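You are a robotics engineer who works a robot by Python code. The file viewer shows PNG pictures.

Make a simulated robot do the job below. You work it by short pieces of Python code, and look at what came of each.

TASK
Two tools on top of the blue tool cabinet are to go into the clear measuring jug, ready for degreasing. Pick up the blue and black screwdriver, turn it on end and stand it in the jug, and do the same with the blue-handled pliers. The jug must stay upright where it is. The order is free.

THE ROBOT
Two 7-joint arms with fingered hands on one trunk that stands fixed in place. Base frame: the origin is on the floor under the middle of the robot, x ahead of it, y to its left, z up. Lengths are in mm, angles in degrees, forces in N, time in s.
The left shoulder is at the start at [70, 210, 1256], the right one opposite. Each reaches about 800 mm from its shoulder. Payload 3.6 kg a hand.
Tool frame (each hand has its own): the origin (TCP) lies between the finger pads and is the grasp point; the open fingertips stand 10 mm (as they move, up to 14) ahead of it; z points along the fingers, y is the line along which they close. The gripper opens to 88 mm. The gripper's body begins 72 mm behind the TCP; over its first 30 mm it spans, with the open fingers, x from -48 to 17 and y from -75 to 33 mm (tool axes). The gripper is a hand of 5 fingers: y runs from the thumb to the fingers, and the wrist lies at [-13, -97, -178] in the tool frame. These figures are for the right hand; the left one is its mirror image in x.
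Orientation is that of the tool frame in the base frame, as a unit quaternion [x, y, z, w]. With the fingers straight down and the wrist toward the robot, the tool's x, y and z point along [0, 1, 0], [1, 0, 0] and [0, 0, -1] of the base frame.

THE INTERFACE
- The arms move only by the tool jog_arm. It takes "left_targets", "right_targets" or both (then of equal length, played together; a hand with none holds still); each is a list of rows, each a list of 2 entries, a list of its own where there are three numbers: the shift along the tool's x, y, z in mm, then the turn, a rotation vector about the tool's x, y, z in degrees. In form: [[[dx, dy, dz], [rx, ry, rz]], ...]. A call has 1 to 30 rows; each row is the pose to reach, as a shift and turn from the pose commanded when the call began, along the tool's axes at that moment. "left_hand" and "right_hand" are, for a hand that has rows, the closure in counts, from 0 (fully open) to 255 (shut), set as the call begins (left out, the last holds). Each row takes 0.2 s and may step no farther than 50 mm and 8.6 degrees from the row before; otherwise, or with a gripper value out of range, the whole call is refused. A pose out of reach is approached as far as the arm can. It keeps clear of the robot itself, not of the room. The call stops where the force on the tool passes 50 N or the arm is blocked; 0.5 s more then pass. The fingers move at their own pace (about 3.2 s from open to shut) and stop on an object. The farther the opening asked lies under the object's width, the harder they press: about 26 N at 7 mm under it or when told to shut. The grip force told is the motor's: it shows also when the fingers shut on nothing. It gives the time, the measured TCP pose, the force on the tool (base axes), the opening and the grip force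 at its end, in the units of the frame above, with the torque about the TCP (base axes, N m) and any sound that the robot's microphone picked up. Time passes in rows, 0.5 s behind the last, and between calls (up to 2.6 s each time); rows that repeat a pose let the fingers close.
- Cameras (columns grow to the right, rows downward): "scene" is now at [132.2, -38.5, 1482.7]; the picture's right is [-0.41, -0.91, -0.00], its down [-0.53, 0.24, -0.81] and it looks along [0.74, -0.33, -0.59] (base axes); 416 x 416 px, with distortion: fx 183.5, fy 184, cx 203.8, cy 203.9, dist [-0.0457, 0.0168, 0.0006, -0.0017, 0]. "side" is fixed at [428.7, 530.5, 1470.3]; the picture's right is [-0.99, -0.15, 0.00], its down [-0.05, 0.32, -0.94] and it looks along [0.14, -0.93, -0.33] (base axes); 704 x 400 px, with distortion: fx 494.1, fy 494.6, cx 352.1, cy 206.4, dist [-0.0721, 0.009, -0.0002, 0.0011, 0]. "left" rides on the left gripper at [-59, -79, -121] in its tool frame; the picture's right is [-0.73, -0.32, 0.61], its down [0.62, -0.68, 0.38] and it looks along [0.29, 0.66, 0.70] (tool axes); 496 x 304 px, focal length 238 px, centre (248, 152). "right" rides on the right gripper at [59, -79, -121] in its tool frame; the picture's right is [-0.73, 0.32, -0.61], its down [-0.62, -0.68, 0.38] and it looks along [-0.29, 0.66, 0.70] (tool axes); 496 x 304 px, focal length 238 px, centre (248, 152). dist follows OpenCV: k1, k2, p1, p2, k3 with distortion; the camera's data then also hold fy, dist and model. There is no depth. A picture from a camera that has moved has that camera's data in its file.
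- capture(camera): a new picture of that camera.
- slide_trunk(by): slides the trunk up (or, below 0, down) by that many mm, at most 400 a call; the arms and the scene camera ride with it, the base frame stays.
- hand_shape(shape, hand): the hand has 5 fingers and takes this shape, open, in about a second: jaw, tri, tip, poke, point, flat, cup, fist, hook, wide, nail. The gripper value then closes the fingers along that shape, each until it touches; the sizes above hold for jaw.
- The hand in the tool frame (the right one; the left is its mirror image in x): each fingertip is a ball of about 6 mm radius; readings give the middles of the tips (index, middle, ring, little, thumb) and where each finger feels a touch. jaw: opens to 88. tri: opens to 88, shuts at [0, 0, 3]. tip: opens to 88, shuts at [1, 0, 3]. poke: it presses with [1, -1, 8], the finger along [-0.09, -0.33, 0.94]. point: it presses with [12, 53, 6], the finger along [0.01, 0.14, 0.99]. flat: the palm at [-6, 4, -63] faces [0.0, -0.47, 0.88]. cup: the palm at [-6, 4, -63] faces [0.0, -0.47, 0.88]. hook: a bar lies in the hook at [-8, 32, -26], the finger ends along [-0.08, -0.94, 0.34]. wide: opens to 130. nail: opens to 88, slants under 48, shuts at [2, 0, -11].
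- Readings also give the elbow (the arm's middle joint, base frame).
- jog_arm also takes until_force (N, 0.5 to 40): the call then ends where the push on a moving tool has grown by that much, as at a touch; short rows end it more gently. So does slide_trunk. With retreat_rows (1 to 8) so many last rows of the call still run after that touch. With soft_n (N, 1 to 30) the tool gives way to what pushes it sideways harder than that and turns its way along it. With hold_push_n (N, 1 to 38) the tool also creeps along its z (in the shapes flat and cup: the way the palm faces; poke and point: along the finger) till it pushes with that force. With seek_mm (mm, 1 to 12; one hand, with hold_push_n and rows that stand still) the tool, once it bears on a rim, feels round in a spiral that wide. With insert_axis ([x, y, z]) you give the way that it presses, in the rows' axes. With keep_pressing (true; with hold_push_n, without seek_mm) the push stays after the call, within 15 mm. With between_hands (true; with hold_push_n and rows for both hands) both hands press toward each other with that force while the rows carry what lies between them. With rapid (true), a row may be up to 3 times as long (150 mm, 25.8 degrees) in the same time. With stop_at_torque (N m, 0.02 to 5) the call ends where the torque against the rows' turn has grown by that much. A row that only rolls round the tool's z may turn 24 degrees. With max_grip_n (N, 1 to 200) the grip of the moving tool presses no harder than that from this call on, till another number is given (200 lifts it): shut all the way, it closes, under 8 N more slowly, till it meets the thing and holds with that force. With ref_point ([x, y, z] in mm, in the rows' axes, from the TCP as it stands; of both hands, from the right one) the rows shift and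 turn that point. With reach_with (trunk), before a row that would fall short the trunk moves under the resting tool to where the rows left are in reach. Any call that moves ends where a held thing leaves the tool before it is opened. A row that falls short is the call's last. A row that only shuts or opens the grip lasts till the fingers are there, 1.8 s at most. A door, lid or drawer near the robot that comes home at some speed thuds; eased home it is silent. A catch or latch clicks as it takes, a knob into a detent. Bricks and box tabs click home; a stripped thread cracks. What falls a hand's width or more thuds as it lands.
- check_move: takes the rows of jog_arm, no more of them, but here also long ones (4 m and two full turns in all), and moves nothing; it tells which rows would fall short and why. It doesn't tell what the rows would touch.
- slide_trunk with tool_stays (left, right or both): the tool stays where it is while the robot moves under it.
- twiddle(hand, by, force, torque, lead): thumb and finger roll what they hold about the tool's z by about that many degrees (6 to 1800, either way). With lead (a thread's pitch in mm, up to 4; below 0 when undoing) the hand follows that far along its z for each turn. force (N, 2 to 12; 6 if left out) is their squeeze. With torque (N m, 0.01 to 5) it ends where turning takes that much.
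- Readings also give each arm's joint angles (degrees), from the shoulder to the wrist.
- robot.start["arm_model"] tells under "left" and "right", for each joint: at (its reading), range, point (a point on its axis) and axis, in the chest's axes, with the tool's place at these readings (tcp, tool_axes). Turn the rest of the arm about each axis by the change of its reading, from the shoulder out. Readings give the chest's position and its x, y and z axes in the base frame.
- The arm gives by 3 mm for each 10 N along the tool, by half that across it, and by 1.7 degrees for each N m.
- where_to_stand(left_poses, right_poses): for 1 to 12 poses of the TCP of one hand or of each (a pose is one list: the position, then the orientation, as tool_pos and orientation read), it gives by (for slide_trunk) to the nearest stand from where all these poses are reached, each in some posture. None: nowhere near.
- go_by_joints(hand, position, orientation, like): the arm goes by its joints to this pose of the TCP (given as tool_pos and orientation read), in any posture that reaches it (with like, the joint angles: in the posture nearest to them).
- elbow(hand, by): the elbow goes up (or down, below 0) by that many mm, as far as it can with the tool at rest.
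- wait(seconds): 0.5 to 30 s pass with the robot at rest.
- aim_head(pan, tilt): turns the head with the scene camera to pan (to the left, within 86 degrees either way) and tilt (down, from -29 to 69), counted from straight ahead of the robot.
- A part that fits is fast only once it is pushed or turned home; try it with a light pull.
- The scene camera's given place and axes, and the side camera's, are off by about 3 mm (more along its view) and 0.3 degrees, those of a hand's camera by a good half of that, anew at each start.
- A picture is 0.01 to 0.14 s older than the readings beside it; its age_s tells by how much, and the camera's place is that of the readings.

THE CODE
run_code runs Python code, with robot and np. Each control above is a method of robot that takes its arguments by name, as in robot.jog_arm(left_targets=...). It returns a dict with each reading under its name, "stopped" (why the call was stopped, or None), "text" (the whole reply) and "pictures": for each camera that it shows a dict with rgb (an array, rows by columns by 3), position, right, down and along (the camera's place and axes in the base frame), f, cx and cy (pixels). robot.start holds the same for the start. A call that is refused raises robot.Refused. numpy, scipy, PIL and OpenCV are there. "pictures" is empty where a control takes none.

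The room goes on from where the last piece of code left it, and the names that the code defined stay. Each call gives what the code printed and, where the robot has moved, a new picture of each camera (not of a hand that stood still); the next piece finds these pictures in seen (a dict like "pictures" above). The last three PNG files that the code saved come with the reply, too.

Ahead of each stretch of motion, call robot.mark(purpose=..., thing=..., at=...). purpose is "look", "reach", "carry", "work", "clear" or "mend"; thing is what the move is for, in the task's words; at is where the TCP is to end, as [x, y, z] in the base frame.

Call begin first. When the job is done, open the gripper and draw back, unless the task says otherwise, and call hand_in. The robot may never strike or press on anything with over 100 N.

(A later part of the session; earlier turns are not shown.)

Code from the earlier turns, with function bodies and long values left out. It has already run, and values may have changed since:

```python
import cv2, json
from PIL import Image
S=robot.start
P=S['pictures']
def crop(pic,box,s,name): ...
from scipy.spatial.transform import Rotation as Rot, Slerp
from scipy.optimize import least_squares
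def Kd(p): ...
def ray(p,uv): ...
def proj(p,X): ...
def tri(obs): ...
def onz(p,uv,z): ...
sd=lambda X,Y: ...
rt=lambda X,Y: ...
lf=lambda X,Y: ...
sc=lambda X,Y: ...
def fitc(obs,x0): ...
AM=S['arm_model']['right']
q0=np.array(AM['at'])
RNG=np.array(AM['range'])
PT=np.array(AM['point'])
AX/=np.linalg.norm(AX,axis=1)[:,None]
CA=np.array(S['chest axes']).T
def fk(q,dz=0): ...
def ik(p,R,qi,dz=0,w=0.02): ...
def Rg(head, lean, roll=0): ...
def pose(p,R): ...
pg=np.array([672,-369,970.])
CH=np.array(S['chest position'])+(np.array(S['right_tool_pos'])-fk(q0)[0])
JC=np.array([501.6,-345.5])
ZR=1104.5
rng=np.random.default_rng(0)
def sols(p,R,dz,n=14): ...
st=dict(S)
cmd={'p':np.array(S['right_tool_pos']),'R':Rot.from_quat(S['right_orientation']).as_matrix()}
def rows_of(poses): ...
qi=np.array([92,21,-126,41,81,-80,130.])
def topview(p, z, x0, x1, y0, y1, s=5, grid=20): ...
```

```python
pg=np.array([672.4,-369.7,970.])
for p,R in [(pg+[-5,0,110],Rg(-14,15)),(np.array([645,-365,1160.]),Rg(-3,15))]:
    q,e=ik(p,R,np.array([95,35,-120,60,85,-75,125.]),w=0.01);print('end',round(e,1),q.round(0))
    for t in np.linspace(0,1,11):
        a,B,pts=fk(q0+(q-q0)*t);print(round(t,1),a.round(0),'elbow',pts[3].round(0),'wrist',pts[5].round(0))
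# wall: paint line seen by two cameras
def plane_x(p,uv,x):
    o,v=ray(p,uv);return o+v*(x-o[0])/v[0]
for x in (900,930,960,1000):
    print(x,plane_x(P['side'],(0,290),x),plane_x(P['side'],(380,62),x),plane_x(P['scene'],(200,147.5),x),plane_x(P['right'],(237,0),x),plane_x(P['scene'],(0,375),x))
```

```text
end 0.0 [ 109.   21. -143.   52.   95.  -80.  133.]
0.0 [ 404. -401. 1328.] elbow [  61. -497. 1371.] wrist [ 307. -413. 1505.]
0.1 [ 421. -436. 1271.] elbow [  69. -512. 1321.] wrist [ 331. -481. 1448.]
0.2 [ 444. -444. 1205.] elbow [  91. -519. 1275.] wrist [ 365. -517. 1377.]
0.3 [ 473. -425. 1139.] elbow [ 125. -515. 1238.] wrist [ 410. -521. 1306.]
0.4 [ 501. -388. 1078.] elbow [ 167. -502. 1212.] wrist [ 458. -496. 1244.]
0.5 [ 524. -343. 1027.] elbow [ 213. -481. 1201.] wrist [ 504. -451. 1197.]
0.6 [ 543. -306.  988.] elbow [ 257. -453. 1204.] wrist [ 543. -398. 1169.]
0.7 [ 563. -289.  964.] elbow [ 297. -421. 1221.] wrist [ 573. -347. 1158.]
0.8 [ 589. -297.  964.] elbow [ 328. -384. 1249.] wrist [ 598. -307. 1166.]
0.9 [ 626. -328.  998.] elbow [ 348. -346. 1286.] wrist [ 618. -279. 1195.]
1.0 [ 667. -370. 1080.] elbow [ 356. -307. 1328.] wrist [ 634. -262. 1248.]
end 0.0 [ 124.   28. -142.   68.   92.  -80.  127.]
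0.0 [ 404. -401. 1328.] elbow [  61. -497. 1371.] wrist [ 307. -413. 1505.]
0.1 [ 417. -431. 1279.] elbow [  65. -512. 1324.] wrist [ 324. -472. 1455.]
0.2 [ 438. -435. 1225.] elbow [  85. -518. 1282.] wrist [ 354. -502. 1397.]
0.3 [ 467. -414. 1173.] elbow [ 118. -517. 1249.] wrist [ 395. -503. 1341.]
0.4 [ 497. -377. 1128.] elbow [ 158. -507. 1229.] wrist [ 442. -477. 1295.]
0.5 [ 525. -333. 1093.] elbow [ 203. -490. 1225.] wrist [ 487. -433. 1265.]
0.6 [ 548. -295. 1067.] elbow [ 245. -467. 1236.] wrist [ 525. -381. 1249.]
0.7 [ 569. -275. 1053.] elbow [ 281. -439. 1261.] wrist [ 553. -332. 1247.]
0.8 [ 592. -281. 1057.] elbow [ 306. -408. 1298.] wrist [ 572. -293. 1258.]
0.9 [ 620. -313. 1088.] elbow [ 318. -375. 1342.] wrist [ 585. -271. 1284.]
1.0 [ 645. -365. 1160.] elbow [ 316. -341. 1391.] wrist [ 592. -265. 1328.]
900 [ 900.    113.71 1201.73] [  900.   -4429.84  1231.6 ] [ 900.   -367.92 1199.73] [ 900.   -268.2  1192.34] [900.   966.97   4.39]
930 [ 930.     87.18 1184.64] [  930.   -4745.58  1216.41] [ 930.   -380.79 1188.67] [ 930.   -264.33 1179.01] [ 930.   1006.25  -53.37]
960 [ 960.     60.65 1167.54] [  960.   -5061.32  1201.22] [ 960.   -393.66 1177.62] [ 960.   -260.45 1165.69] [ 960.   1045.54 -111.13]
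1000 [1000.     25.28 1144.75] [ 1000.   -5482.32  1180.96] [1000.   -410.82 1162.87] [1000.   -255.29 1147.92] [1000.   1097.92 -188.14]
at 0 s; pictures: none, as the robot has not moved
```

```python
p0=cmd['p']
res=[]
for p in [(580,-380,1220),(620,-380,1200),(650,-375,1180),(670,-375,1160)]:
  p=np.array(p,float)
  for head in (60,40,20):
    for lean,roll in [(15,0),(15,-15),(25,-15),(15,-30)]:
      R=Rg(head,lean,roll)
      q,e=ik(p,R,np.array([60,55,-60,80,85,-75,70.]),w=0.02)
      path=np.array([fk(q0+(q-q0)*t)[0] for t in np.linspace(0,1,15)])
      d=(p-p0)/np.linalg.norm(p-p0);dev=np.linalg.norm((path-p0)-np.outer((path-p0)@d,d),axis=1).max()
      print(p,head,lean,roll,round(e,1),q.round(0),'minz',path[:,2].min().round(0),'dev',dev.round(0))
```

```text
[ 580. -380. 1220.] 60 15 0 0.0 [ 97.  67. -74.  94.  70. -80.  61.] minz 1209.0 dev 81.0
[ 580. -380. 1220.] 60 15 -15 0.0 [ 75.  70. -53. 107.  52. -77.  65.] minz 1214.0 dev 79.0
[ 580. -380. 1220.] 60 25 -15 0.0 [ 70.  75. -50. 108.  57. -65.  67.] minz 1219.0 dev 68.0
[ 580. -380. 1220.] 60 15 -30 0.0 [ 67.  75. -52. 117.  35. -68.  74.] minz 1214.0 dev 84.0
[ 580. -380. 1220.] 40 15 0 0.0 [ 124.   63. -111.   96.   71.  -80.   88.] minz 1187.0 dev 81.0
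[ 580. -380. 1220.] 40 15 -15 0.1 [ 125.   65. -114.  107.   54.  -80.   97.] minz 1181.0 dev 90.0
[ 580. -380. 1220.] 40 25 -15 0.0 [ 92.  71. -75. 111.  45. -80.  94.] minz 1203.0 dev 89.0
[ 580. -380. 1220.] 40 15 -30 0.1 [ 133.   63. -129.  116.   37.  -80.  108.] minz 1163.0 dev 102.0
[ 580. -380. 1220.] 20 15 0 0.0 [ 140.   50. -136.   94.   80.  -80.  111.] minz 1158.0 dev 93.0
[ 580. -380. 1220.] 20 15 -15 0.0 [ 143.   44. -145.  102.   69.  -80.  122.] minz 1138.0 dev 122.0
[ 580. -380. 1220.] 20 25 -15 0.0 [ 141.   53. -139.  108.   57.  -80.  127.] minz 1154.0 dev 91.0
[ 580. -380. 1220.] 20 15 -30 25.1 [ 142.   45. -146.  106.   55.  -80.  124.] minz 1131.0 dev 116.0
[ 620. -380. 1200.] 60 15 0 0.0 [ 86.  60. -63.  85.  64. -80.  56.] minz 1190.0 dev 92.0
[ 620. -380. 1200.] 60 15 -15 0.0 [ 76.  65. -56.  98.  49. -73.  63.] minz 1194.0 dev 90.0
[ 620. -380. 1200.] 60 25 -15 0.0 [ 71.  69. -52.  99.  54. -62.  65.] minz 1199.0 dev 81.0
[ 620. -380. 1200.] 60 15 -30 0.0 [ 67.  69. -54. 108.  31. -65.  73.] minz 1194.0 dev 96.0
[ 620. -380. 1200.] 40 15 0 0.0 [109.  58. -97.  87.  66. -80.  84.] minz 1170.0 dev 93.0
[ 620. -380. 1200.] 40 15 -15 0.0 [107.  61. -97.  99.  48. -80.  93.] minz 1166.0 dev 102.0
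[ 620. -380. 1200.] 40 25 -15 0.0 [ 76.  63. -59. 103.  38. -80.  88.] minz 1187.0 dev 98.0
[ 620. -380. 1200.] 40 15 -30 0.1 [ 112.   61. -109.  107.   31.  -80.  103.] minz 1151.0 dev 116.0
[ 620. -380. 1200.] 20 15 0 0.0 [ 127.   47. -126.   84.   75.  -80.  108.] minz 1136.0 dev 93.0
[ 620. -380. 1200.] 20 15 -15 0.0 [ 132.   43. -137.   92.   65.  -80.  119.] minz 1115.0 dev 119.0
[ 620. -380. 1200.] 20 25 -15 0.0 [ 127.   52. -127.   99.   53.  -80.  124.] minz 1136.0 dev 100.0
[ 620. -380. 1200.] 20 15 -30 9.3 [ 134.   37. -146.   97.   55.  -80.  128.] minz 1091.0 dev 146.0
[ 650. -375. 1180.] 60 15 0 0.0 [ 83.  54. -61.  78.  61. -78.  54.] minz 1171.0 dev 102.0
[ 650. -375. 1180.] 60 15 -15 0.0 [ 76.  60. -59.  92.  46. -69.  63.] minz 1174.0 dev 100.0
[ 650. -375. 1180.] 60 25 -15 0.0 [ 71.  64. -55.  93.  51. -59.  64.] minz 1179.0 dev 92.0
[ 650. -375. 1180.] 60 15 -30 0.0 [ 67.  64. -56. 102.  27. -62.  73.] minz 1174.0 dev 108.0
[ 650. -375. 1180.] 40 15 0 0.0 [ 99.  53. -86.  80.  60. -80.  81.] minz 1152.0 dev 104.0
[ 650. -375. 1180.] 40 15 -15 0.0 [ 95.  56. -85.  92.  42. -80.  89.] minz 1150.0 dev 112.0
[ 650. -375. 1180.] 40 25 -15 0.0 [ 74.  58. -59.  96.  35. -77.  87.] minz 1168.0 dev 108.0
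[ 650. -375. 1180.] 40 15 -30 0.1 [ 96.  58. -93.  99.  25. -80.  99.] minz 1139.0 dev 128.0
[ 650. -375. 1180.] 20 15 0 0.0 [ 118.   45. -118.   76.   72.  -80.  106.] minz 1116.0 dev 101.0
[ 650. -375. 1180.] 20 15 -15 0.0 [ 122.   41. -130.   84.   61.  -80.  117.] minz 1094.0 dev 119.0
[ 650. -375. 1180.] 20 25 -15 0.0 [ 116.   50. -118.   92.   49.  -80.  122.] minz 1118.0 dev 110.0
[ 650. -375. 1180.] 20 15 -30 0.0 [ 127.   32. -145.   89.   55.  -80.  130.] minz 1057.0 dev 166.0
[ 670. -375. 1160.] 60 15 0 0.0 [ 83.  51. -63.  72.  60. -74.  53.] minz 1151.0 dev 108.0
[ 670. -375. 1160.] 60 15 -15 0.0 [ 75.  57. -61.  87.  45. -66.  62.] minz 1155.0 dev 107.0
[ 670. -375. 1160.] 60 25 -15 0.0 [ 70.  60. -56.  88.  50. -56.  64.] minz 1160.0 dev 99.0
[ 670. -375. 1160.] 60 15 -30 0.0 [ 66.  60. -58.  96.  25. -59.  73.] minz 1156.0 dev 116.0
[ 670. -375. 1160.] 40 15 0 0.0 [ 90.  50. -76.  74.  54. -80.  78.] minz 1137.0 dev 112.0
[ 670. -375. 1160.] 40 15 -15 0.0 [ 84.  52. -73.  86.  36. -80.  85.] minz 1136.0 dev 121.0
[ 670. -375. 1160.] 40 25 -15 0.0 [ 73.  56. -60.  91.  33. -74.  87.] minz 1149.0 dev 115.0
[ 670. -375. 1160.] 40 15 -30 0.0 [ 79.  54. -74.  94.  18. -80.  92.] minz 1130.0 dev 137.0
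[ 670. -375. 1160.] 20 15 0 0.0 [ 110.   43. -110.   70.   67.  -80.  104.] minz 1100.0 dev 108.0
[ 670. -375. 1160.] 20 15 -15 0.0 [ 115.   40. -123.   78.   57.  -80.  115.] minz 1078.0 dev 121.0
[ 670. -375. 1160.] 20 25 -15 0.0 [ 107.   49. -109.   86.   44.  -80.  119.] minz 1104.0 dev 118.0
[ 670. -375. 1160.] 20 15 -30 0.0 [ 120.   32. -140.   83.   52.  -80.  128.] minz 1039.0 dev 162.0
at 0 s; pictures: none, as the robot has not moved
```

```python
def show(r):
    global st
    st=r
    print('stopped:',r['stopped'])
    for k in r:
        if k.startswith('right_') or k in('time_s','chest position','sound','sounds'): print(' ',k,r[k])
    ex=[k for k in r if not k.startswith(('right_','left_')) and k not in ('stopped','text','pictures','time_s','chest position','chest axes','head pan, tilt','trunk travel left (down, up)')]
    for k in ex: print('  *',k,r[k])
def meas(): return np.array(st['right_tool_pos']),Rot.from_quat(st['right_orientation']).as_matrix()
p=np.array([640,-378,1190.]);R=Rg(40,18,-3)
q,e=ik(p,R,np.array([60,55,-60,80,85,-75,70.]),w=0.02)
path=np.array([fk(q0+(q-q0)*t)[0] for t in np.linspace(0,1,11)]);print(q,e,path.round(0))
assert path[:,2].min()>1155
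robot.mark(purpose='reach',thing='blue-handled pliers',at=[672,-370,970])
r=robot.go_by_joints(hand='right',position=pose(p,R)[:3],orientation=pose(p,R)[3:],like=list(map(float,q)))
cmd={'p':p,'R':R};show(r)
```

```text
[ 96.29  57.3  -81.6   86.36  56.11 -80.    83.95] 0.021579162941203267 [[ 404. -401. 1328.]
 [ 414. -435. 1306.]
 [ 428. -458. 1279.]
 [ 447. -471. 1250.]
 [ 470. -473. 1222.]
 [ 497. -465. 1198.]
 [ 527. -451. 1180.]
 [ 557. -433. 1169.]
 [ 586. -413. 1167.]
 [ 614. -394. 1173.]
 [ 640. -378. 1190.]]
stopped: None
  time_s 3.6
  right_tool_pos [639.9, -377.5, 1190.5]
  right_orientation [0.926, 0.342, 0.155, -0.031]
  right_ft_force [0.4, 0.0, -0.3]
  right_wrist_torque [-0.01, -0.02, 0.0]
  right_grip_width 87.7
  right_grasp_force 0.0
  right_shape jaw
  right_fingertips [[5.2, 49.5, 1.4], [-9.2, 50.2, 3.3], [-22.6, 49.9, -0.1], [-36.1, 48.1, -16.2], [0.4, -49.1, 0.2]]
  right_joint angles [96.8, 57.4, -81.8, 86.3, 56.6, -80.0, 83.8]
  right_elbow [258.3, -452.1, 1281.9]
  chest position [2.6, -1.0, 1252.7]
at 4 s; pictures: scene, right, side
```

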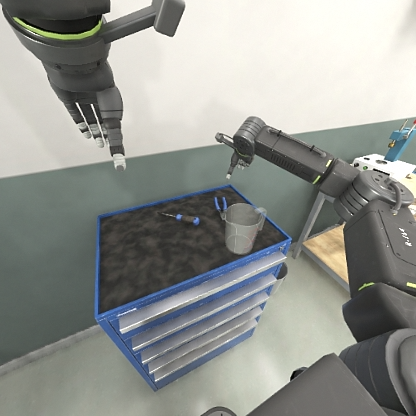

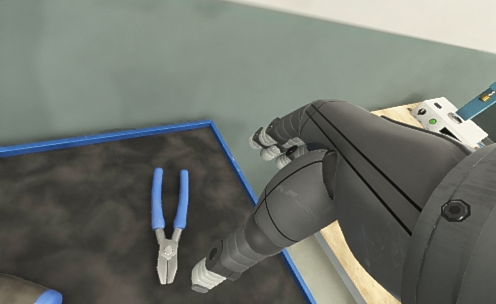

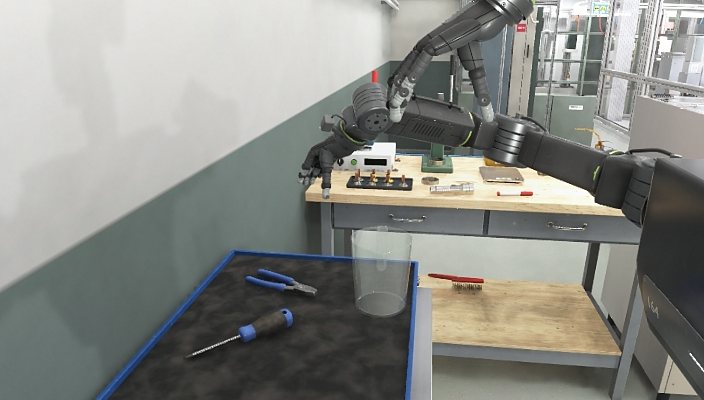

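```python
P1=dict(seen)
Image.fromarray(np.hstack([topview(P1['right'],969,620,820,-460,-330,5),topview(P['left'],969,620,820,-460,-330,5)])).save('a.png')
for head,lean in [(-21,14),(-21,17),(-17,14),(-14,13),(-12,15)]:
    r=robot.check_move(right_targets=rows_of([(pg+[-3,0,60],Rg(head,lean)),(pg,Rg(head,lean))]))
    print(head,lean,r['text'])
print([k for k in r])
crop(seen['side'],(280,70,520,260),4,'b.png')
```

```text
-21 14 every row is in reach
right fingertips at the last pose, as now bent (base frame): [[660.0, -417.0, 969.0], [647.0, -413.0, 965.0], [634.0, -408.0, 964.0], [619.0, -401.0, 977.0], [691.0, -323.0, 969.0]]
-21 17 every row is in reach
right fingertips at the last pose, as now bent (base frame): [[660.0, -417.0, 970.0], [647.0, -414.0, 964.0], [634.0, -408.0, 963.0], [619.0, -400.0, 975.0], [691.0, -323.0, 969.0]]
-17 14 every row is in reach
right fingertips at the last pose, as now bent (base frame): [[663.0, -418.0, 969.0], [650.0, -415.0, 965.0], [636.0, -411.0, 964.0], [621.0, -404.0, 977.0], [687.0, -322.0, 969.0]]
-14 13 every row is in reach
right fingertips at the last pose, as now bent (base frame): [[666.0, -418.0, 969.0], [652.0, -416.0, 965.0], [639.0, -413.0, 965.0], [623.0, -407.0, 977.0], [685.0, -321.0, 969.0]]
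-12 15 every row is in reach
right fingertips at the last pose, as now bent (base frame): [[667.0, -419.0, 969.0], [654.0, -417.0, 965.0], [640.0, -414.0, 964.0], [624.0, -409.0, 976.0], [683.0, -321.0, 969.0]]
['stopped', 'text', 'every row is in reach', 'right fingertips at the last pose, as now bent (base frame)', 'pictures']
at 4 s; pictures: scene, side, a.png, b.png
```

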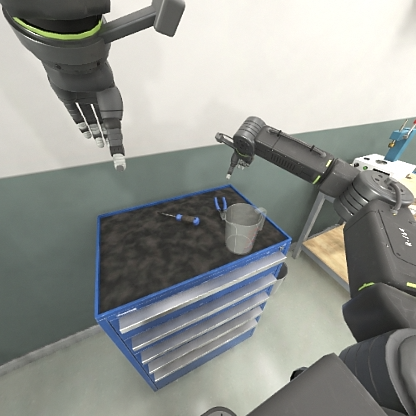

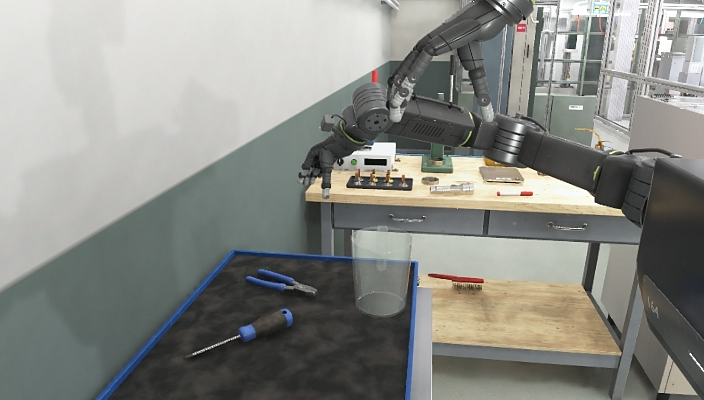

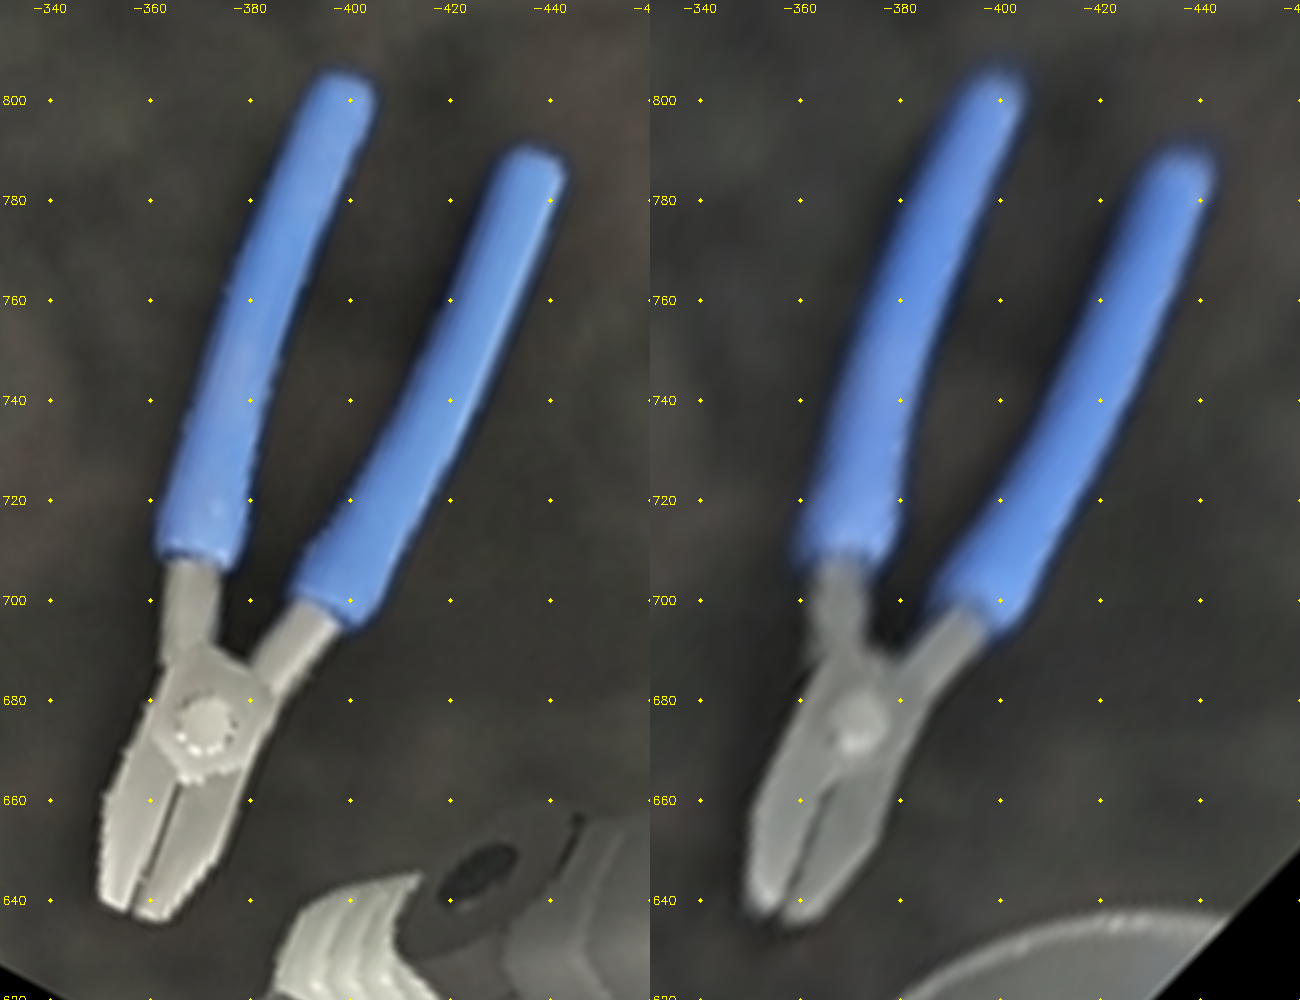

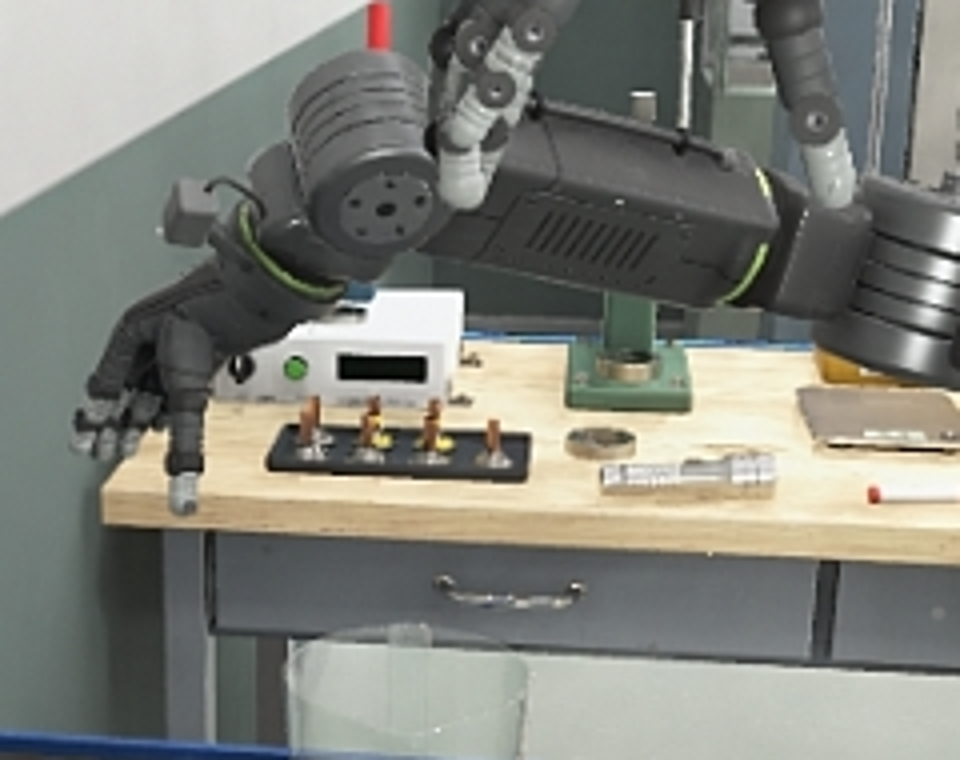

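```python
from scipy.interpolate import PchipInterpolator
def path(way,step=32,astep=7.0,nmin=3):
    # smooth rows through way points (p,R), from the commanded pose
    W=[(cmd['p'],cmd['R'])]+list(way)
    ps=np.array([w[0] for w in W]);Rs=Rot.from_matrix([w[1] for w in W])
    d=[max(np.linalg.norm(ps[i+1]-ps[i])/step,np.degrees((Rs[i].inv()*Rs[i+1]).magnitude())/astep,1e-3) for i in range(len(W)-1)]
    s=np.r_[0,np.cumsum(d)]
    n=max(nmin,int(np.ceil(s[-1]+1.5)))
    v=np.ones(n);v[0]=v[-1]=.45
    if n>4: v[1]=v[-2]=.8
    t=np.clip(np.cumsum(v)/v.sum()*s[-1],0,s[-1])
    return list(zip(PchipInterpolator(s,ps)(t),Slerp(s,Rs)(t).as_matrix()))
def jog(poses,check=True,**kw):
    global cmd
    rows=rows_of(poses)
    if check:
        c=robot.check_move(right_targets=rows)
        assert 'every row is in reach' in c['text'],c['text']
    r=robot.jog_arm(right_targets=rows,**kw);show(r)
    if r['stopped'] is None: cmd={'p':np.array(poses[-1][0]),'R':poses[-1][1]}
    else:
        a,B=meas();cmd={'p':a,'R':B}
    return r
def tips():
    a,B=meas();return a+np.array(st['right_fingertips'])@B.T
def arm_clear():
    a,B=meas();w=a+B@[-13,-97,-178];e=np.array(st['right_elbow'])
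    th=np.linspace(0,2*np.pi,72);rimp=np.vstack([np.c_[JC[0]+60*np.cos(th),JC[1]+60*np.sin(th),np.full(72,ZR)],[494,-270,ZR],[508,-445,ZR]])
    L=e+np.outer(np.linspace(0,1,40),w-e)
    return np.linalg.norm(L[:,None]-rimp[None],axis=2).min()
pg=np.array([673.5,-370.2,970.]);RG=Rg(-21,14)
r=jog(path([(pg+[-3,0,85],Rg(-14,15)),(pg+[0,0,28],RG)]),right_hand=122)
print(tips(),arm_clear())
```

```text
stopped: None
  time_s 7.2
  right_tool_pos [674.2, -368.9, 997.9]
  right_orientation [0.976, -0.181, 0.118, 0.024]
  right_ft_force [0.6, 0.1, -1.0]
  right_wrist_torque [-0.02, -0.03, 0.0]
  right_grip_width 45.3
  right_grasp_force 0.2
  right_shape jaw
  right_fingertips [[5.3, 27.9, 2.8], [-9.0, 29.1, 3.5], [-22.7, 30.2, -0.1], [-34.7, 30.6, -10.4], [-0.1, -29.8, 2.0]]
  right_joint angles [92.8, 14.6, -138.7, 30.6, 95.5, -80.8, 132.5]
  right_elbow [371.2, -267.0, 1249.1]
  chest position [3.4, -0.6, 1256.0]
  * right joints allow a turn about the tool's z of [0.0, -110.0]
[[ 669.61 -397.03  996.56]
 [ 656.37 -393.24  992.47]
 [ 642.75 -389.18  992.7 ]
 [ 629.45 -384.46  999.83]
 [ 685.25 -341.23  995.81]] 100.2457623819515
at 7 s; pictures: scene, right, side
```

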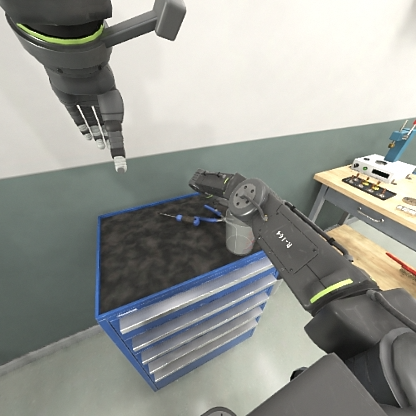

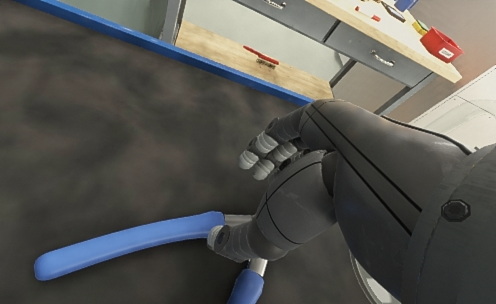

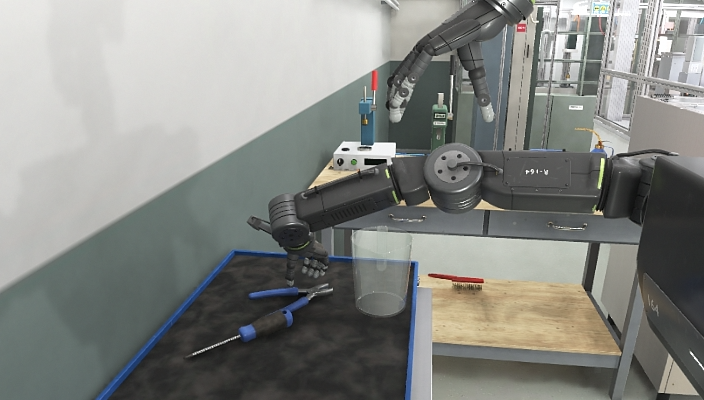

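```python
print(r['text'])
P2=dict(seen)
crop(P2['side'],(170,180,450,390),4,'a.png')
crop(P2['right'],(0,100,400,304),3,'b.png')
Image.fromarray(np.hstack([topview(P2[c],966,600,840,-440,-180,2) for c in ('scene','side','right')])).save('c.png')
```

```text
time_s: 7.2
left_tool_pos: [409.6, -25.9, 1389.5]
left_orientation: [0.707, 0.707, 0.0, -0.001]
left_ft_force: [0.2, -0.1, 0.0]
left_wrist_torque: [0.0, 0.03, -0.02]
left_grip_width: 87.7
left_grasp_force: 0.0
left_shape: jaw
left_fingertips: [[-4.2, 48.2, 2.5], [9.3, 49.7, 3.2], [22.7, 50.0, 0.2], [36.2, 47.8, -16.5], [-0.2, -50.0, 1.2]]
left_joint angles: [155.5, 14.1, -105.9, 93.6, 117.3, -80.9, 73.4]
left_elbow: [203.5, 258.6, 1531.3]
right_tool_pos: [674.2, -368.9, 997.9]
right_orientation: [0.976, -0.181, 0.118, 0.024]
right_ft_force: [0.6, 0.1, -1.0]
right_wrist_torque: [-0.02, -0.03, 0.0]
right_grip_width: 45.3
right_grasp_force: 0.2
right_shape: jaw
right_fingertips: [[5.3, 27.9, 2.8], [-9.0, 29.1, 3.5], [-22.7, 30.2, -0.1], [-34.7, 30.6, -10.4], [-0.1, -29.8, 2.0]]
right_joint angles: [92.8, 14.6, -138.7, 30.6, 95.5, -80.8, 132.5]
right_elbow: [371.2, -267.0, 1249.1]
right joints allow a turn about the tool's z of: [0.0, -110.0]
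trunk travel left (down, up): [-791.0, 149.0]
chest position: [3.4, -0.6, 1256.0]
chest axes: [[1.0, 0.0, -0.0031], [0.0, 1.0, 0.0006], [0.0031, -0.0006, 1.0]]
head pan, tilt: [-24.4, 35.7]
at 7 s; pictures: a.png, b.png, c.png
```

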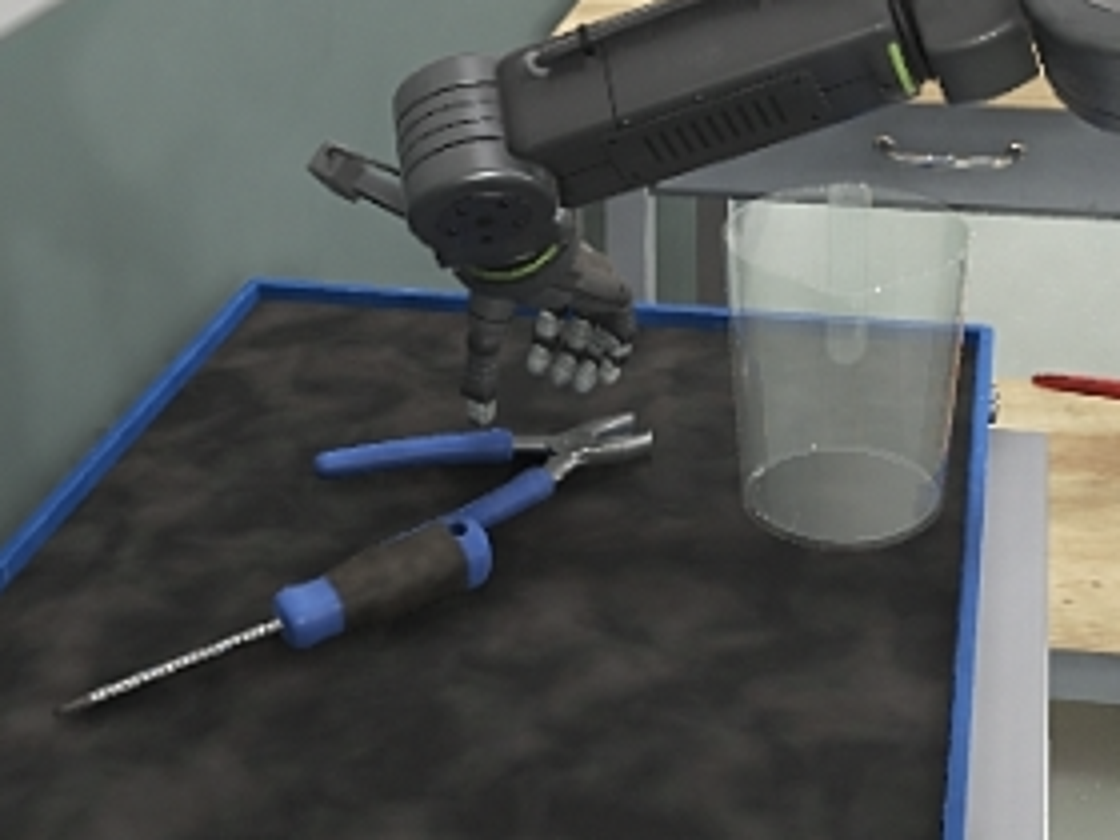

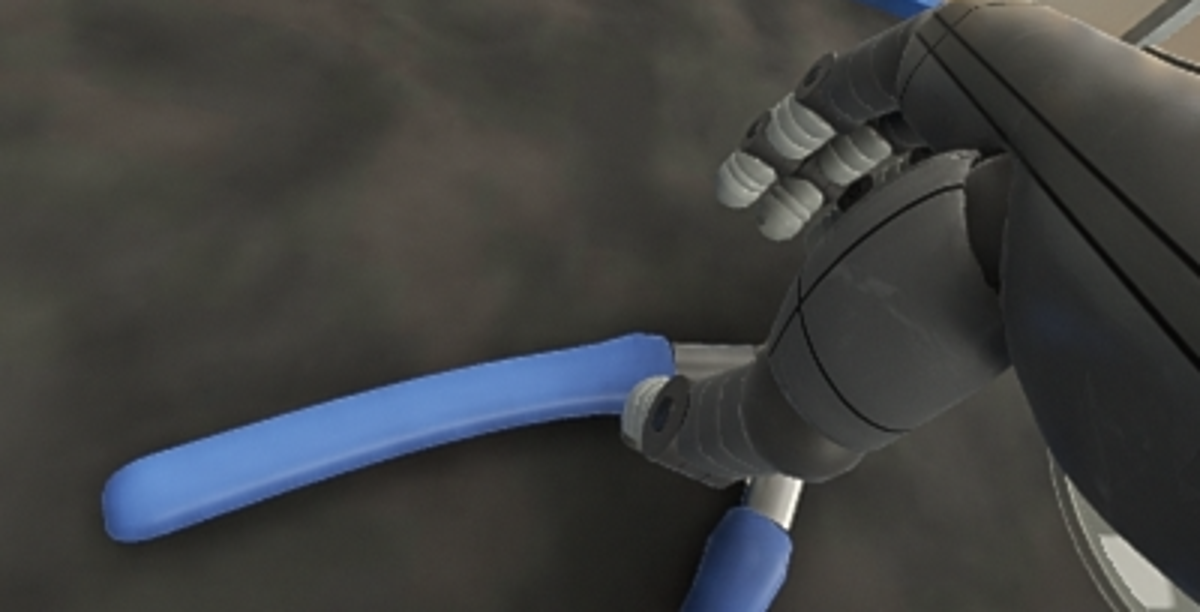

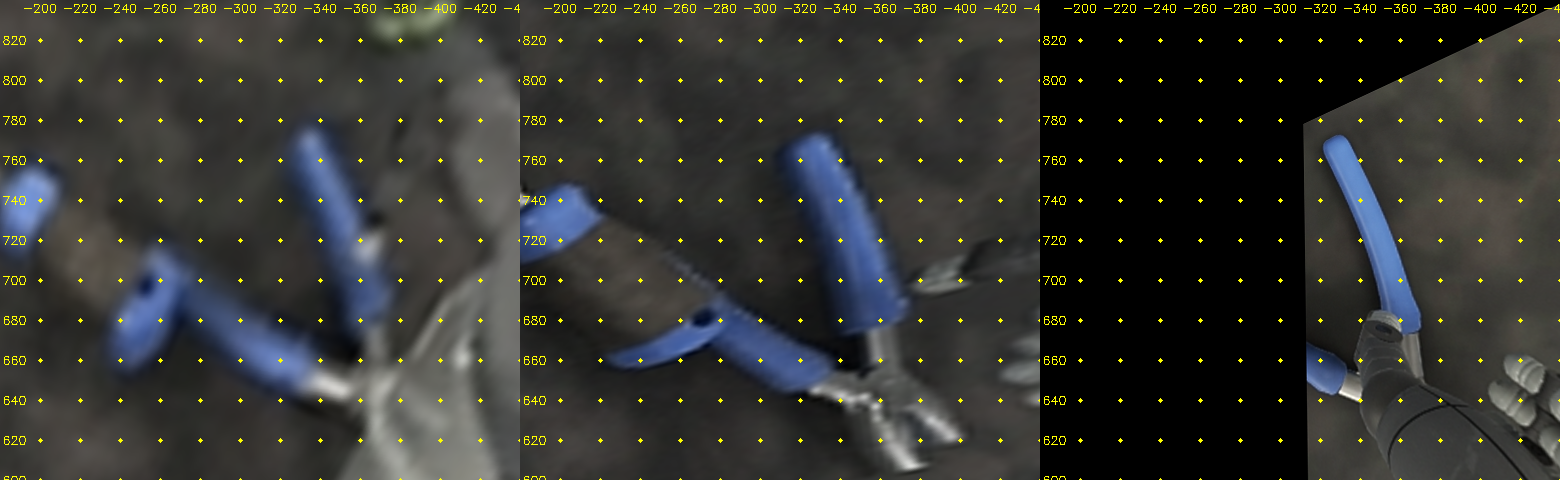

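```python
C={c:robot.capture(camera=c)['pictures'][c] for c in ('left','right','side','scene')}
d=np.abs(C['side']['rgb'].astype(int)-P['side']['rgb'].astype(int)).clip(0,85).astype(np.uint8)*3
crop({'rgb':d},(170,180,450,390),3,'a.png')
crop(C['left'],(296,0,496,150),5,'b.png')
Image.fromarray(np.hstack([topview(C[c],967,590,790,-420,-220,3) for c in ('left','side')])).save('c.png')
# joints along the last path, by the model
sv=cmd;cmd={'p':np.array([640,-378,1190.]),'R':Rg(40,18,-3)}
q=np.array([96.8, 57.4, -81.8, 86.3, 56.6, -80.0, 83.8])
for a,B in path([(pg+[-3,0,85],Rg(-14,15)),(pg+[0,0,28],RG)]):
    q,e=ik(a,B,q);print(a.round(0),q.round(0),round(e,1))
cmd=sv
```

```text
[ 642. -377. 1187.] [100.  56. -87.  86.  57. -80.  88.] 0.0
[ 646. -376. 1181.] [105.  54. -96.  84.  59. -80.  95.] 0.0
[ 651. -375. 1170.] [ 109.   50. -105.   82.   61.  -80.  103.] 0.0
[ 655. -373. 1157.] [ 112.   46. -113.   79.   64.  -80.  110.] 0.0
[ 659. -372. 1141.] [ 113.   42. -119.   75.   68.  -80.  117.] 0.0
[ 662. -371. 1123.] [ 112.   38. -124.   71.   72.  -80.  122.] 0.0
[ 665. -371. 1103.] [ 111.   33. -128.   66.   77.  -80.  127.] 0.0
[ 668. -370. 1083.] [ 109.   28. -132.   60.   82.  -80.  131.] 0.0
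[ 670. -370. 1061.] [ 106.   23. -137.   52.   89.  -80.  133.] 0.0
[ 672. -370. 1037.] [ 101.   20. -139.   44.   93.  -80.  134.] 0.0
[ 673. -370. 1012.] [  97.   16. -140.   37.   96.  -80.  134.] 0.0
[ 674. -370.  998.] [  93.   14. -141.   31.   98.  -80.  132.] 0.0
at 7 s; pictures: a.png, b.png, c.png
```

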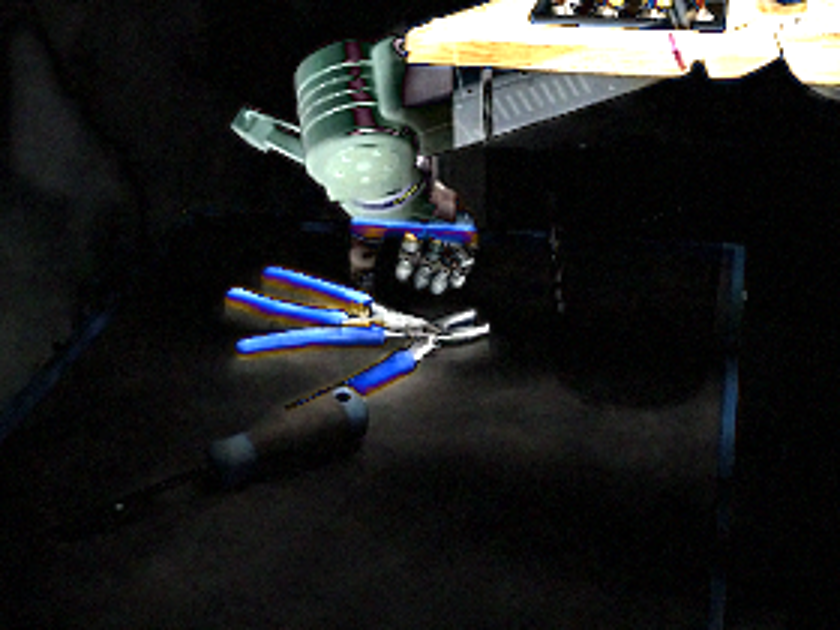

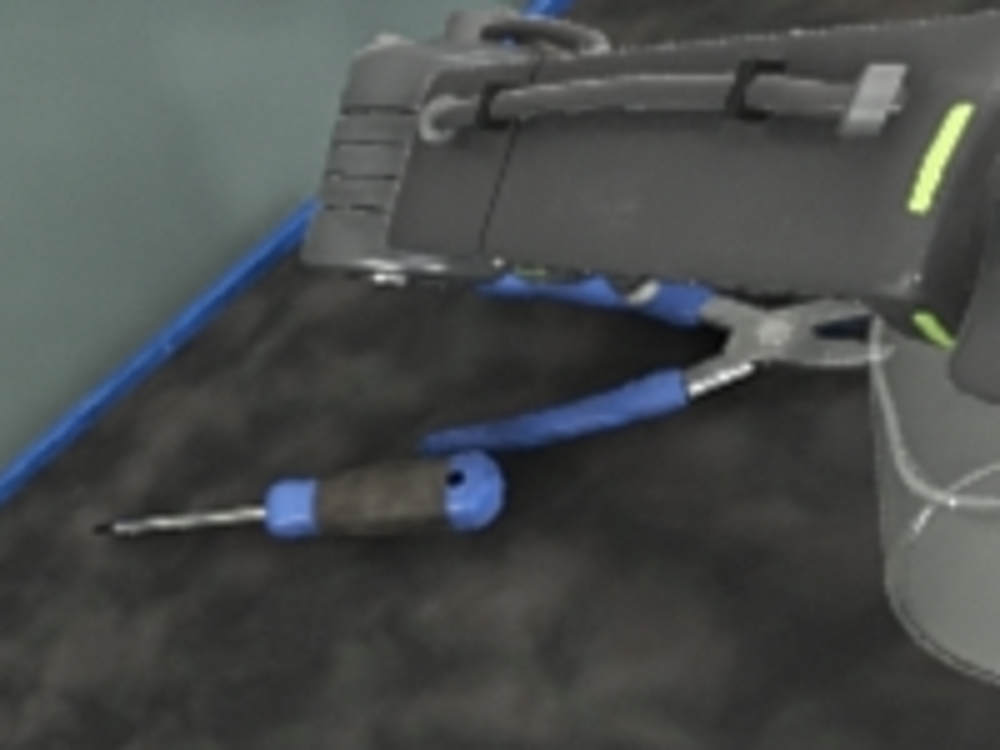

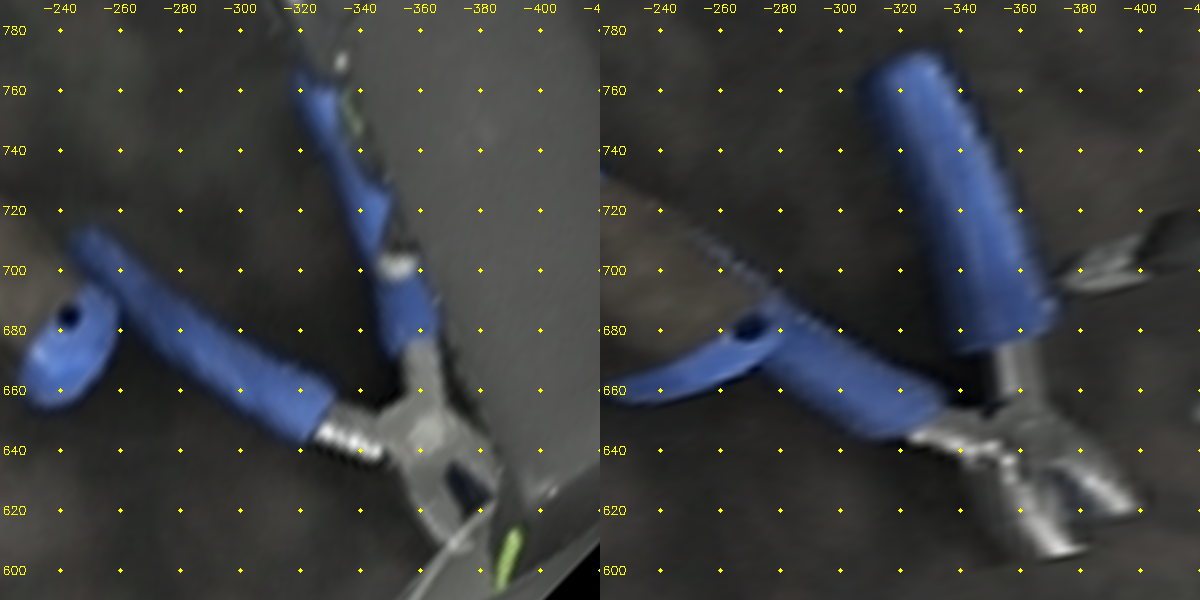

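```python
T1=np.array([679.,-335,968]);R1=Rg(37.3,2)
Q=np.array([600.,-190,970]);H=50
u=np.array([np.cos(np.radians(H)),np.sin(np.radians(H)),0])
c=robot.check_move(right_targets=rows_of([(T1+[0,0,30],R1),(T1,R1),(T1+[0,0,60],R1),(Q+48*u+[0,0,60],Rg(H,2)),(Q+48*u,Rg(H,2)),(Q,Rg(H,14))]));print(c['text'])
robot.mark(purpose='mend',thing='blue-handled pliers',at=[679,-335,968])
r=jog(path([(np.array([677,-352,1010.]),Rg(10,9)),(T1+[0,0,28],R1)],astep=5.5),right_hand=0)
print(tips(),arm_clear())
```

```text
every row is in reach
right fingertips at the last pose, as now bent (base frame): [[625.0, -204.0, 968.0], [617.0, -215.0, 965.0], [609.0, -226.0, 964.0], [600.0, -238.0, 971.0], [578.0, -171.0, 968.0]]
stopped: None
  time_s 11.0
  right_tool_pos [680.1, -334.2, 996.4]
  right_orientation [0.947, 0.32, 0.015, -0.005]
  right_ft_force [0.3, 0.2, -0.3]
  right_wrist_torque [0.0, 0.01, -0.02]
  right_grip_width 83.2
  right_grasp_force 0.1
  right_shape jaw
  right_fingertips [[4.0, 48.9, 1.7], [-9.0, 49.7, 3.9], [-23.0, 50.7, 0.3], [-36.0, 47.6, -15.0], [-0.4, -50.0, 0.7]]
  right_joint angles [98.7, 31.7, -125.5, 62.2, 71.4, -62.1, 95.3]
  right_elbow [342.4, -352.0, 1279.0]
  chest position [4.5, 0.2, 1255.2]
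  * right joints allow a turn about the tool's z of [30.0, -100.0]
[[ 712.98 -370.62  994.83]
 [ 703.19 -379.1   992.22]
 [ 692.58 -388.45  995.38]
 [ 679.99 -394.16 1010.26]
 [ 649.47 -294.68  995.68]] 90.89998018113836
at 11 s; pictures: scene, right, side
```

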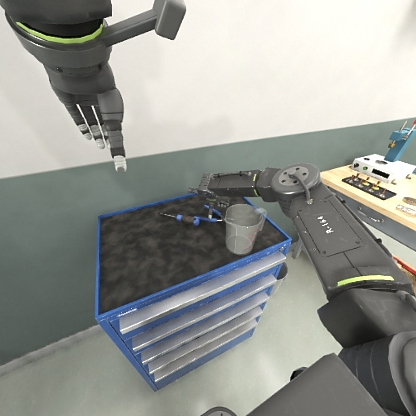

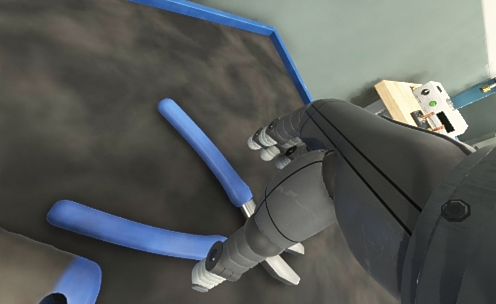

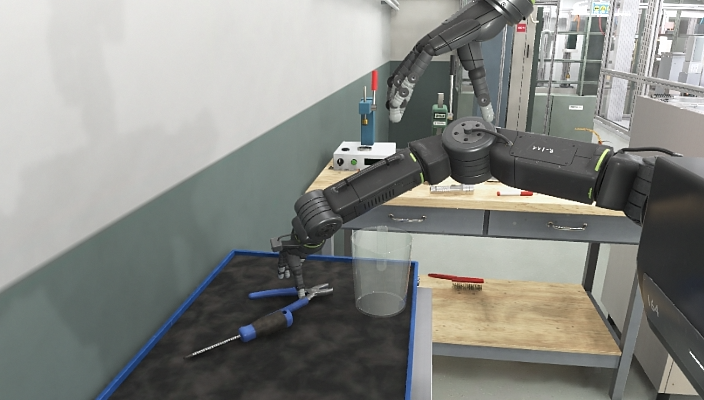

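```python
P3=dict(seen)
def tv_tips(pic,z,x0,x1,y0,y1,s):
    im=topview(pic,z,x0,x1,y0,y1,s)
    for t in tips(): cv2.circle(im,(int((y1-t[1])*s),int((x1-t[0])*s)),6*s,(255,0,0),1)
    return im
Image.fromarray(tv_tips(P3['right'],965,590,790,-420,-200,5)).save('a.png')
print(tri([(P3['right'],(166,106)),(P2['right'],(46,267))]))
```

```text
(array([ 767.96, -327.15,  965.09]), array([0.48, 0.48]))
at 11 s; pictures: a.png
```

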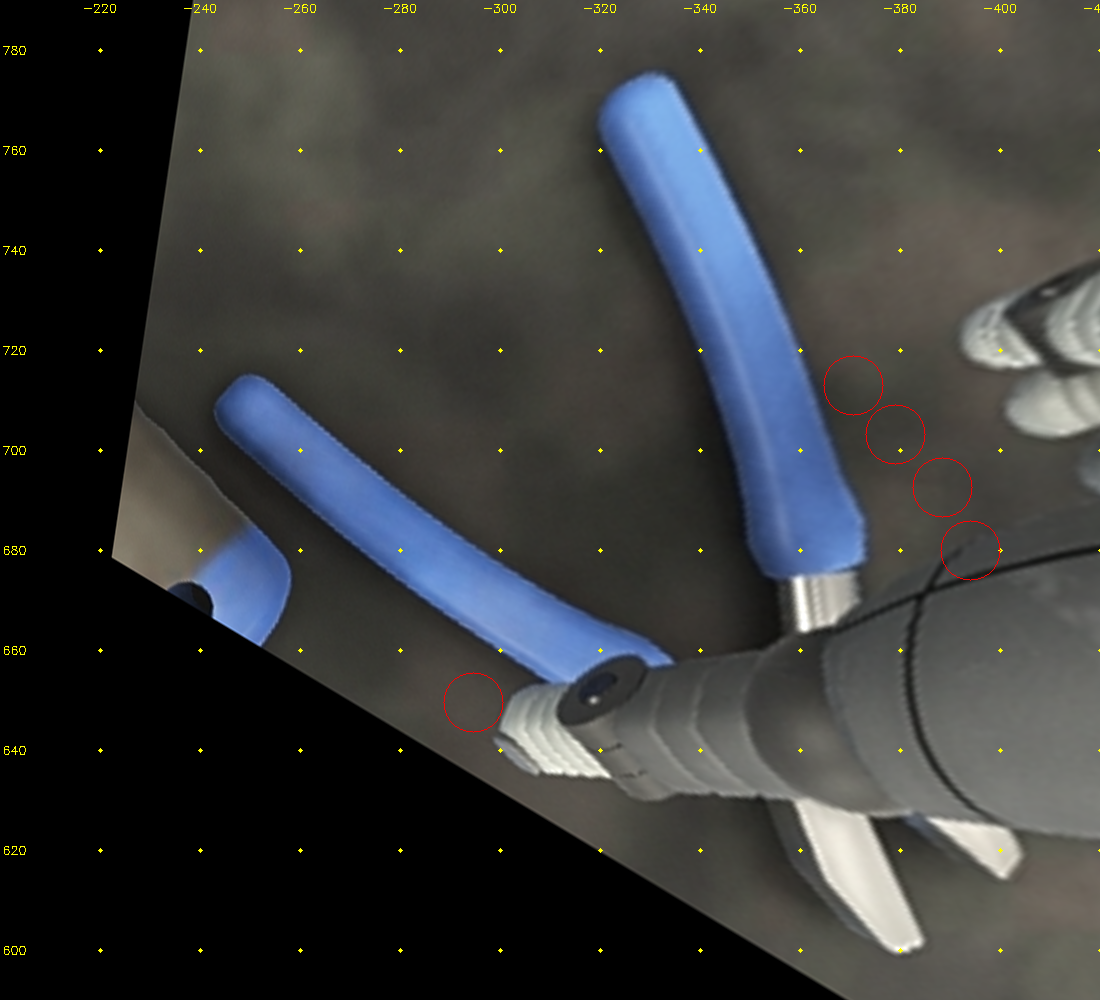

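```python
T1=np.array([678.,-336.3,965])
r=jog([(np.r_[T1[:2],z],R1) for z in (988,980,974,970,967.5,965)],until_force=3)
print(tips(),arm_clear())
```

```text
stopped: stopped in row 6 (right hand): the force on the tool changed by as much as was asked; the commanded pose now lies on the row's line, as far along as the tool got
  time_s 13.1
  right_tool_pos [678.1, -336.0, 969.8]
  right_orientation [0.948, 0.318, 0.016, -0.004]
  right_ft_force [0.1, -0.8, 1.0]
  right_wrist_torque [-0.03, -0.02, 0.03]
  right_grip_width 87.5
  right_grasp_force 0.0
  right_shape jaw
  right_fingertips [[4.0, 48.9, 1.7], [-8.6, 50.8, 3.7], [-23.0, 50.7, 0.3], [-36.0, 47.6, -15.0], [-0.4, -50.0, 0.7]]
  right_touch [None, [-12.7, 51.9, 8.9], None, None, None]
  right_joint angles [95.3, 31.1, -125.3, 60.6, 69.5, -60.3, 96.9]
  right_elbow [346.1, -348.2, 1263.6]
  chest position [4.5, 0.1, 1255.1]
  * right joints allow a turn about the tool's z of [30.0, -50.0]
  * stopped in row 6 (right hand) the force on the tool changed by as much as was asked; the commanded pose now lies on the row's line, as far along as the tool got
[[ 710.82 -372.57  968.36]
 [ 701.98 -381.64  965.95]
 [ 690.34 -390.3   968.88]
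 [ 677.68 -395.94  983.73]
 [ 647.65 -296.34  968.96]] 67.3353810456473
at 13 s; pictures: scene, right, side
```

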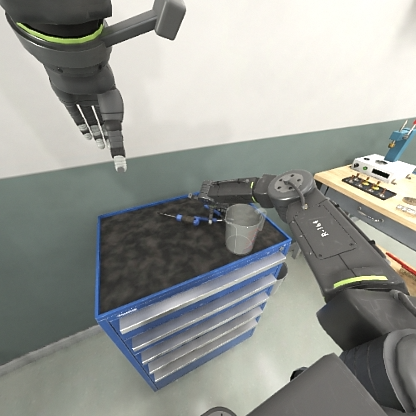

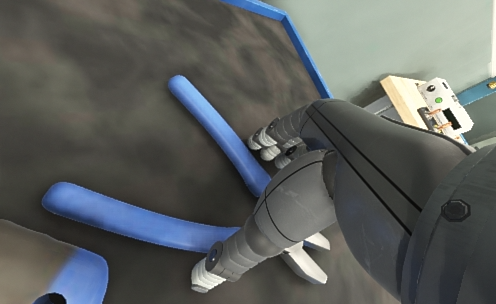

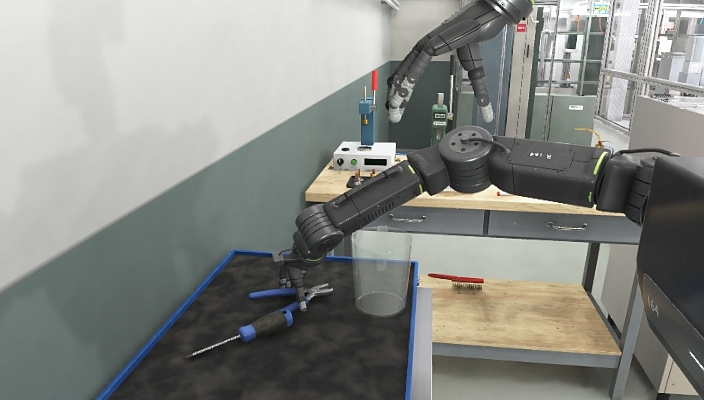

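```python
ZT=960.
r=jog([(cmd['p'],cmd['R'])],check=False,right_hand=155,max_grip_n=16)
print(tips())
```

```text
stopped: None
  time_s 15.0
  right_tool_pos [677.9, -336.3, 970.0]
  right_orientation [0.948, 0.319, 0.015, -0.005]
  right_ft_force [0.8, 0.1, 1.1]
  right_mean force [-0.2, 0.04, 1.42]
  right_wrist_torque [-0.06, 0.0, 0.04]
  right_grip_width 41.9
  right_grasp_force 16.4
  right_shape jaw
  right_fingertips [[4.9, 26.5, 2.8], [-9.0, 27.5, 2.9], [-23.1, 21.7, 0.6], [-35.9, 22.0, -9.3], [0.6, -28.6, 2.5]]
  right_touch [[4.8, 22.9, 3.0], [-9.8, 23.9, 3.9], [-20.8, 18.9, 1.5], None, [1.1, -25.9, 1.5]]
  right_joint angles [95.3, 31.2, -125.2, 60.5, 69.6, -60.2, 96.6]
  right_elbow [344.7, -352.2, 1262.8]
  chest position [4.4, 0.2, 1255.2]
  * right joints allow a turn about the tool's z of [30.0, -50.0]
[[ 697.89 -354.4   967.36]
 [ 687.43 -363.59  966.82]
 [ 672.64 -367.53  968.67]
 [ 662.38 -375.69  978.16]
 [ 661.15 -313.11  967.52]]
at 15 s; pictures: scene, right, side
```

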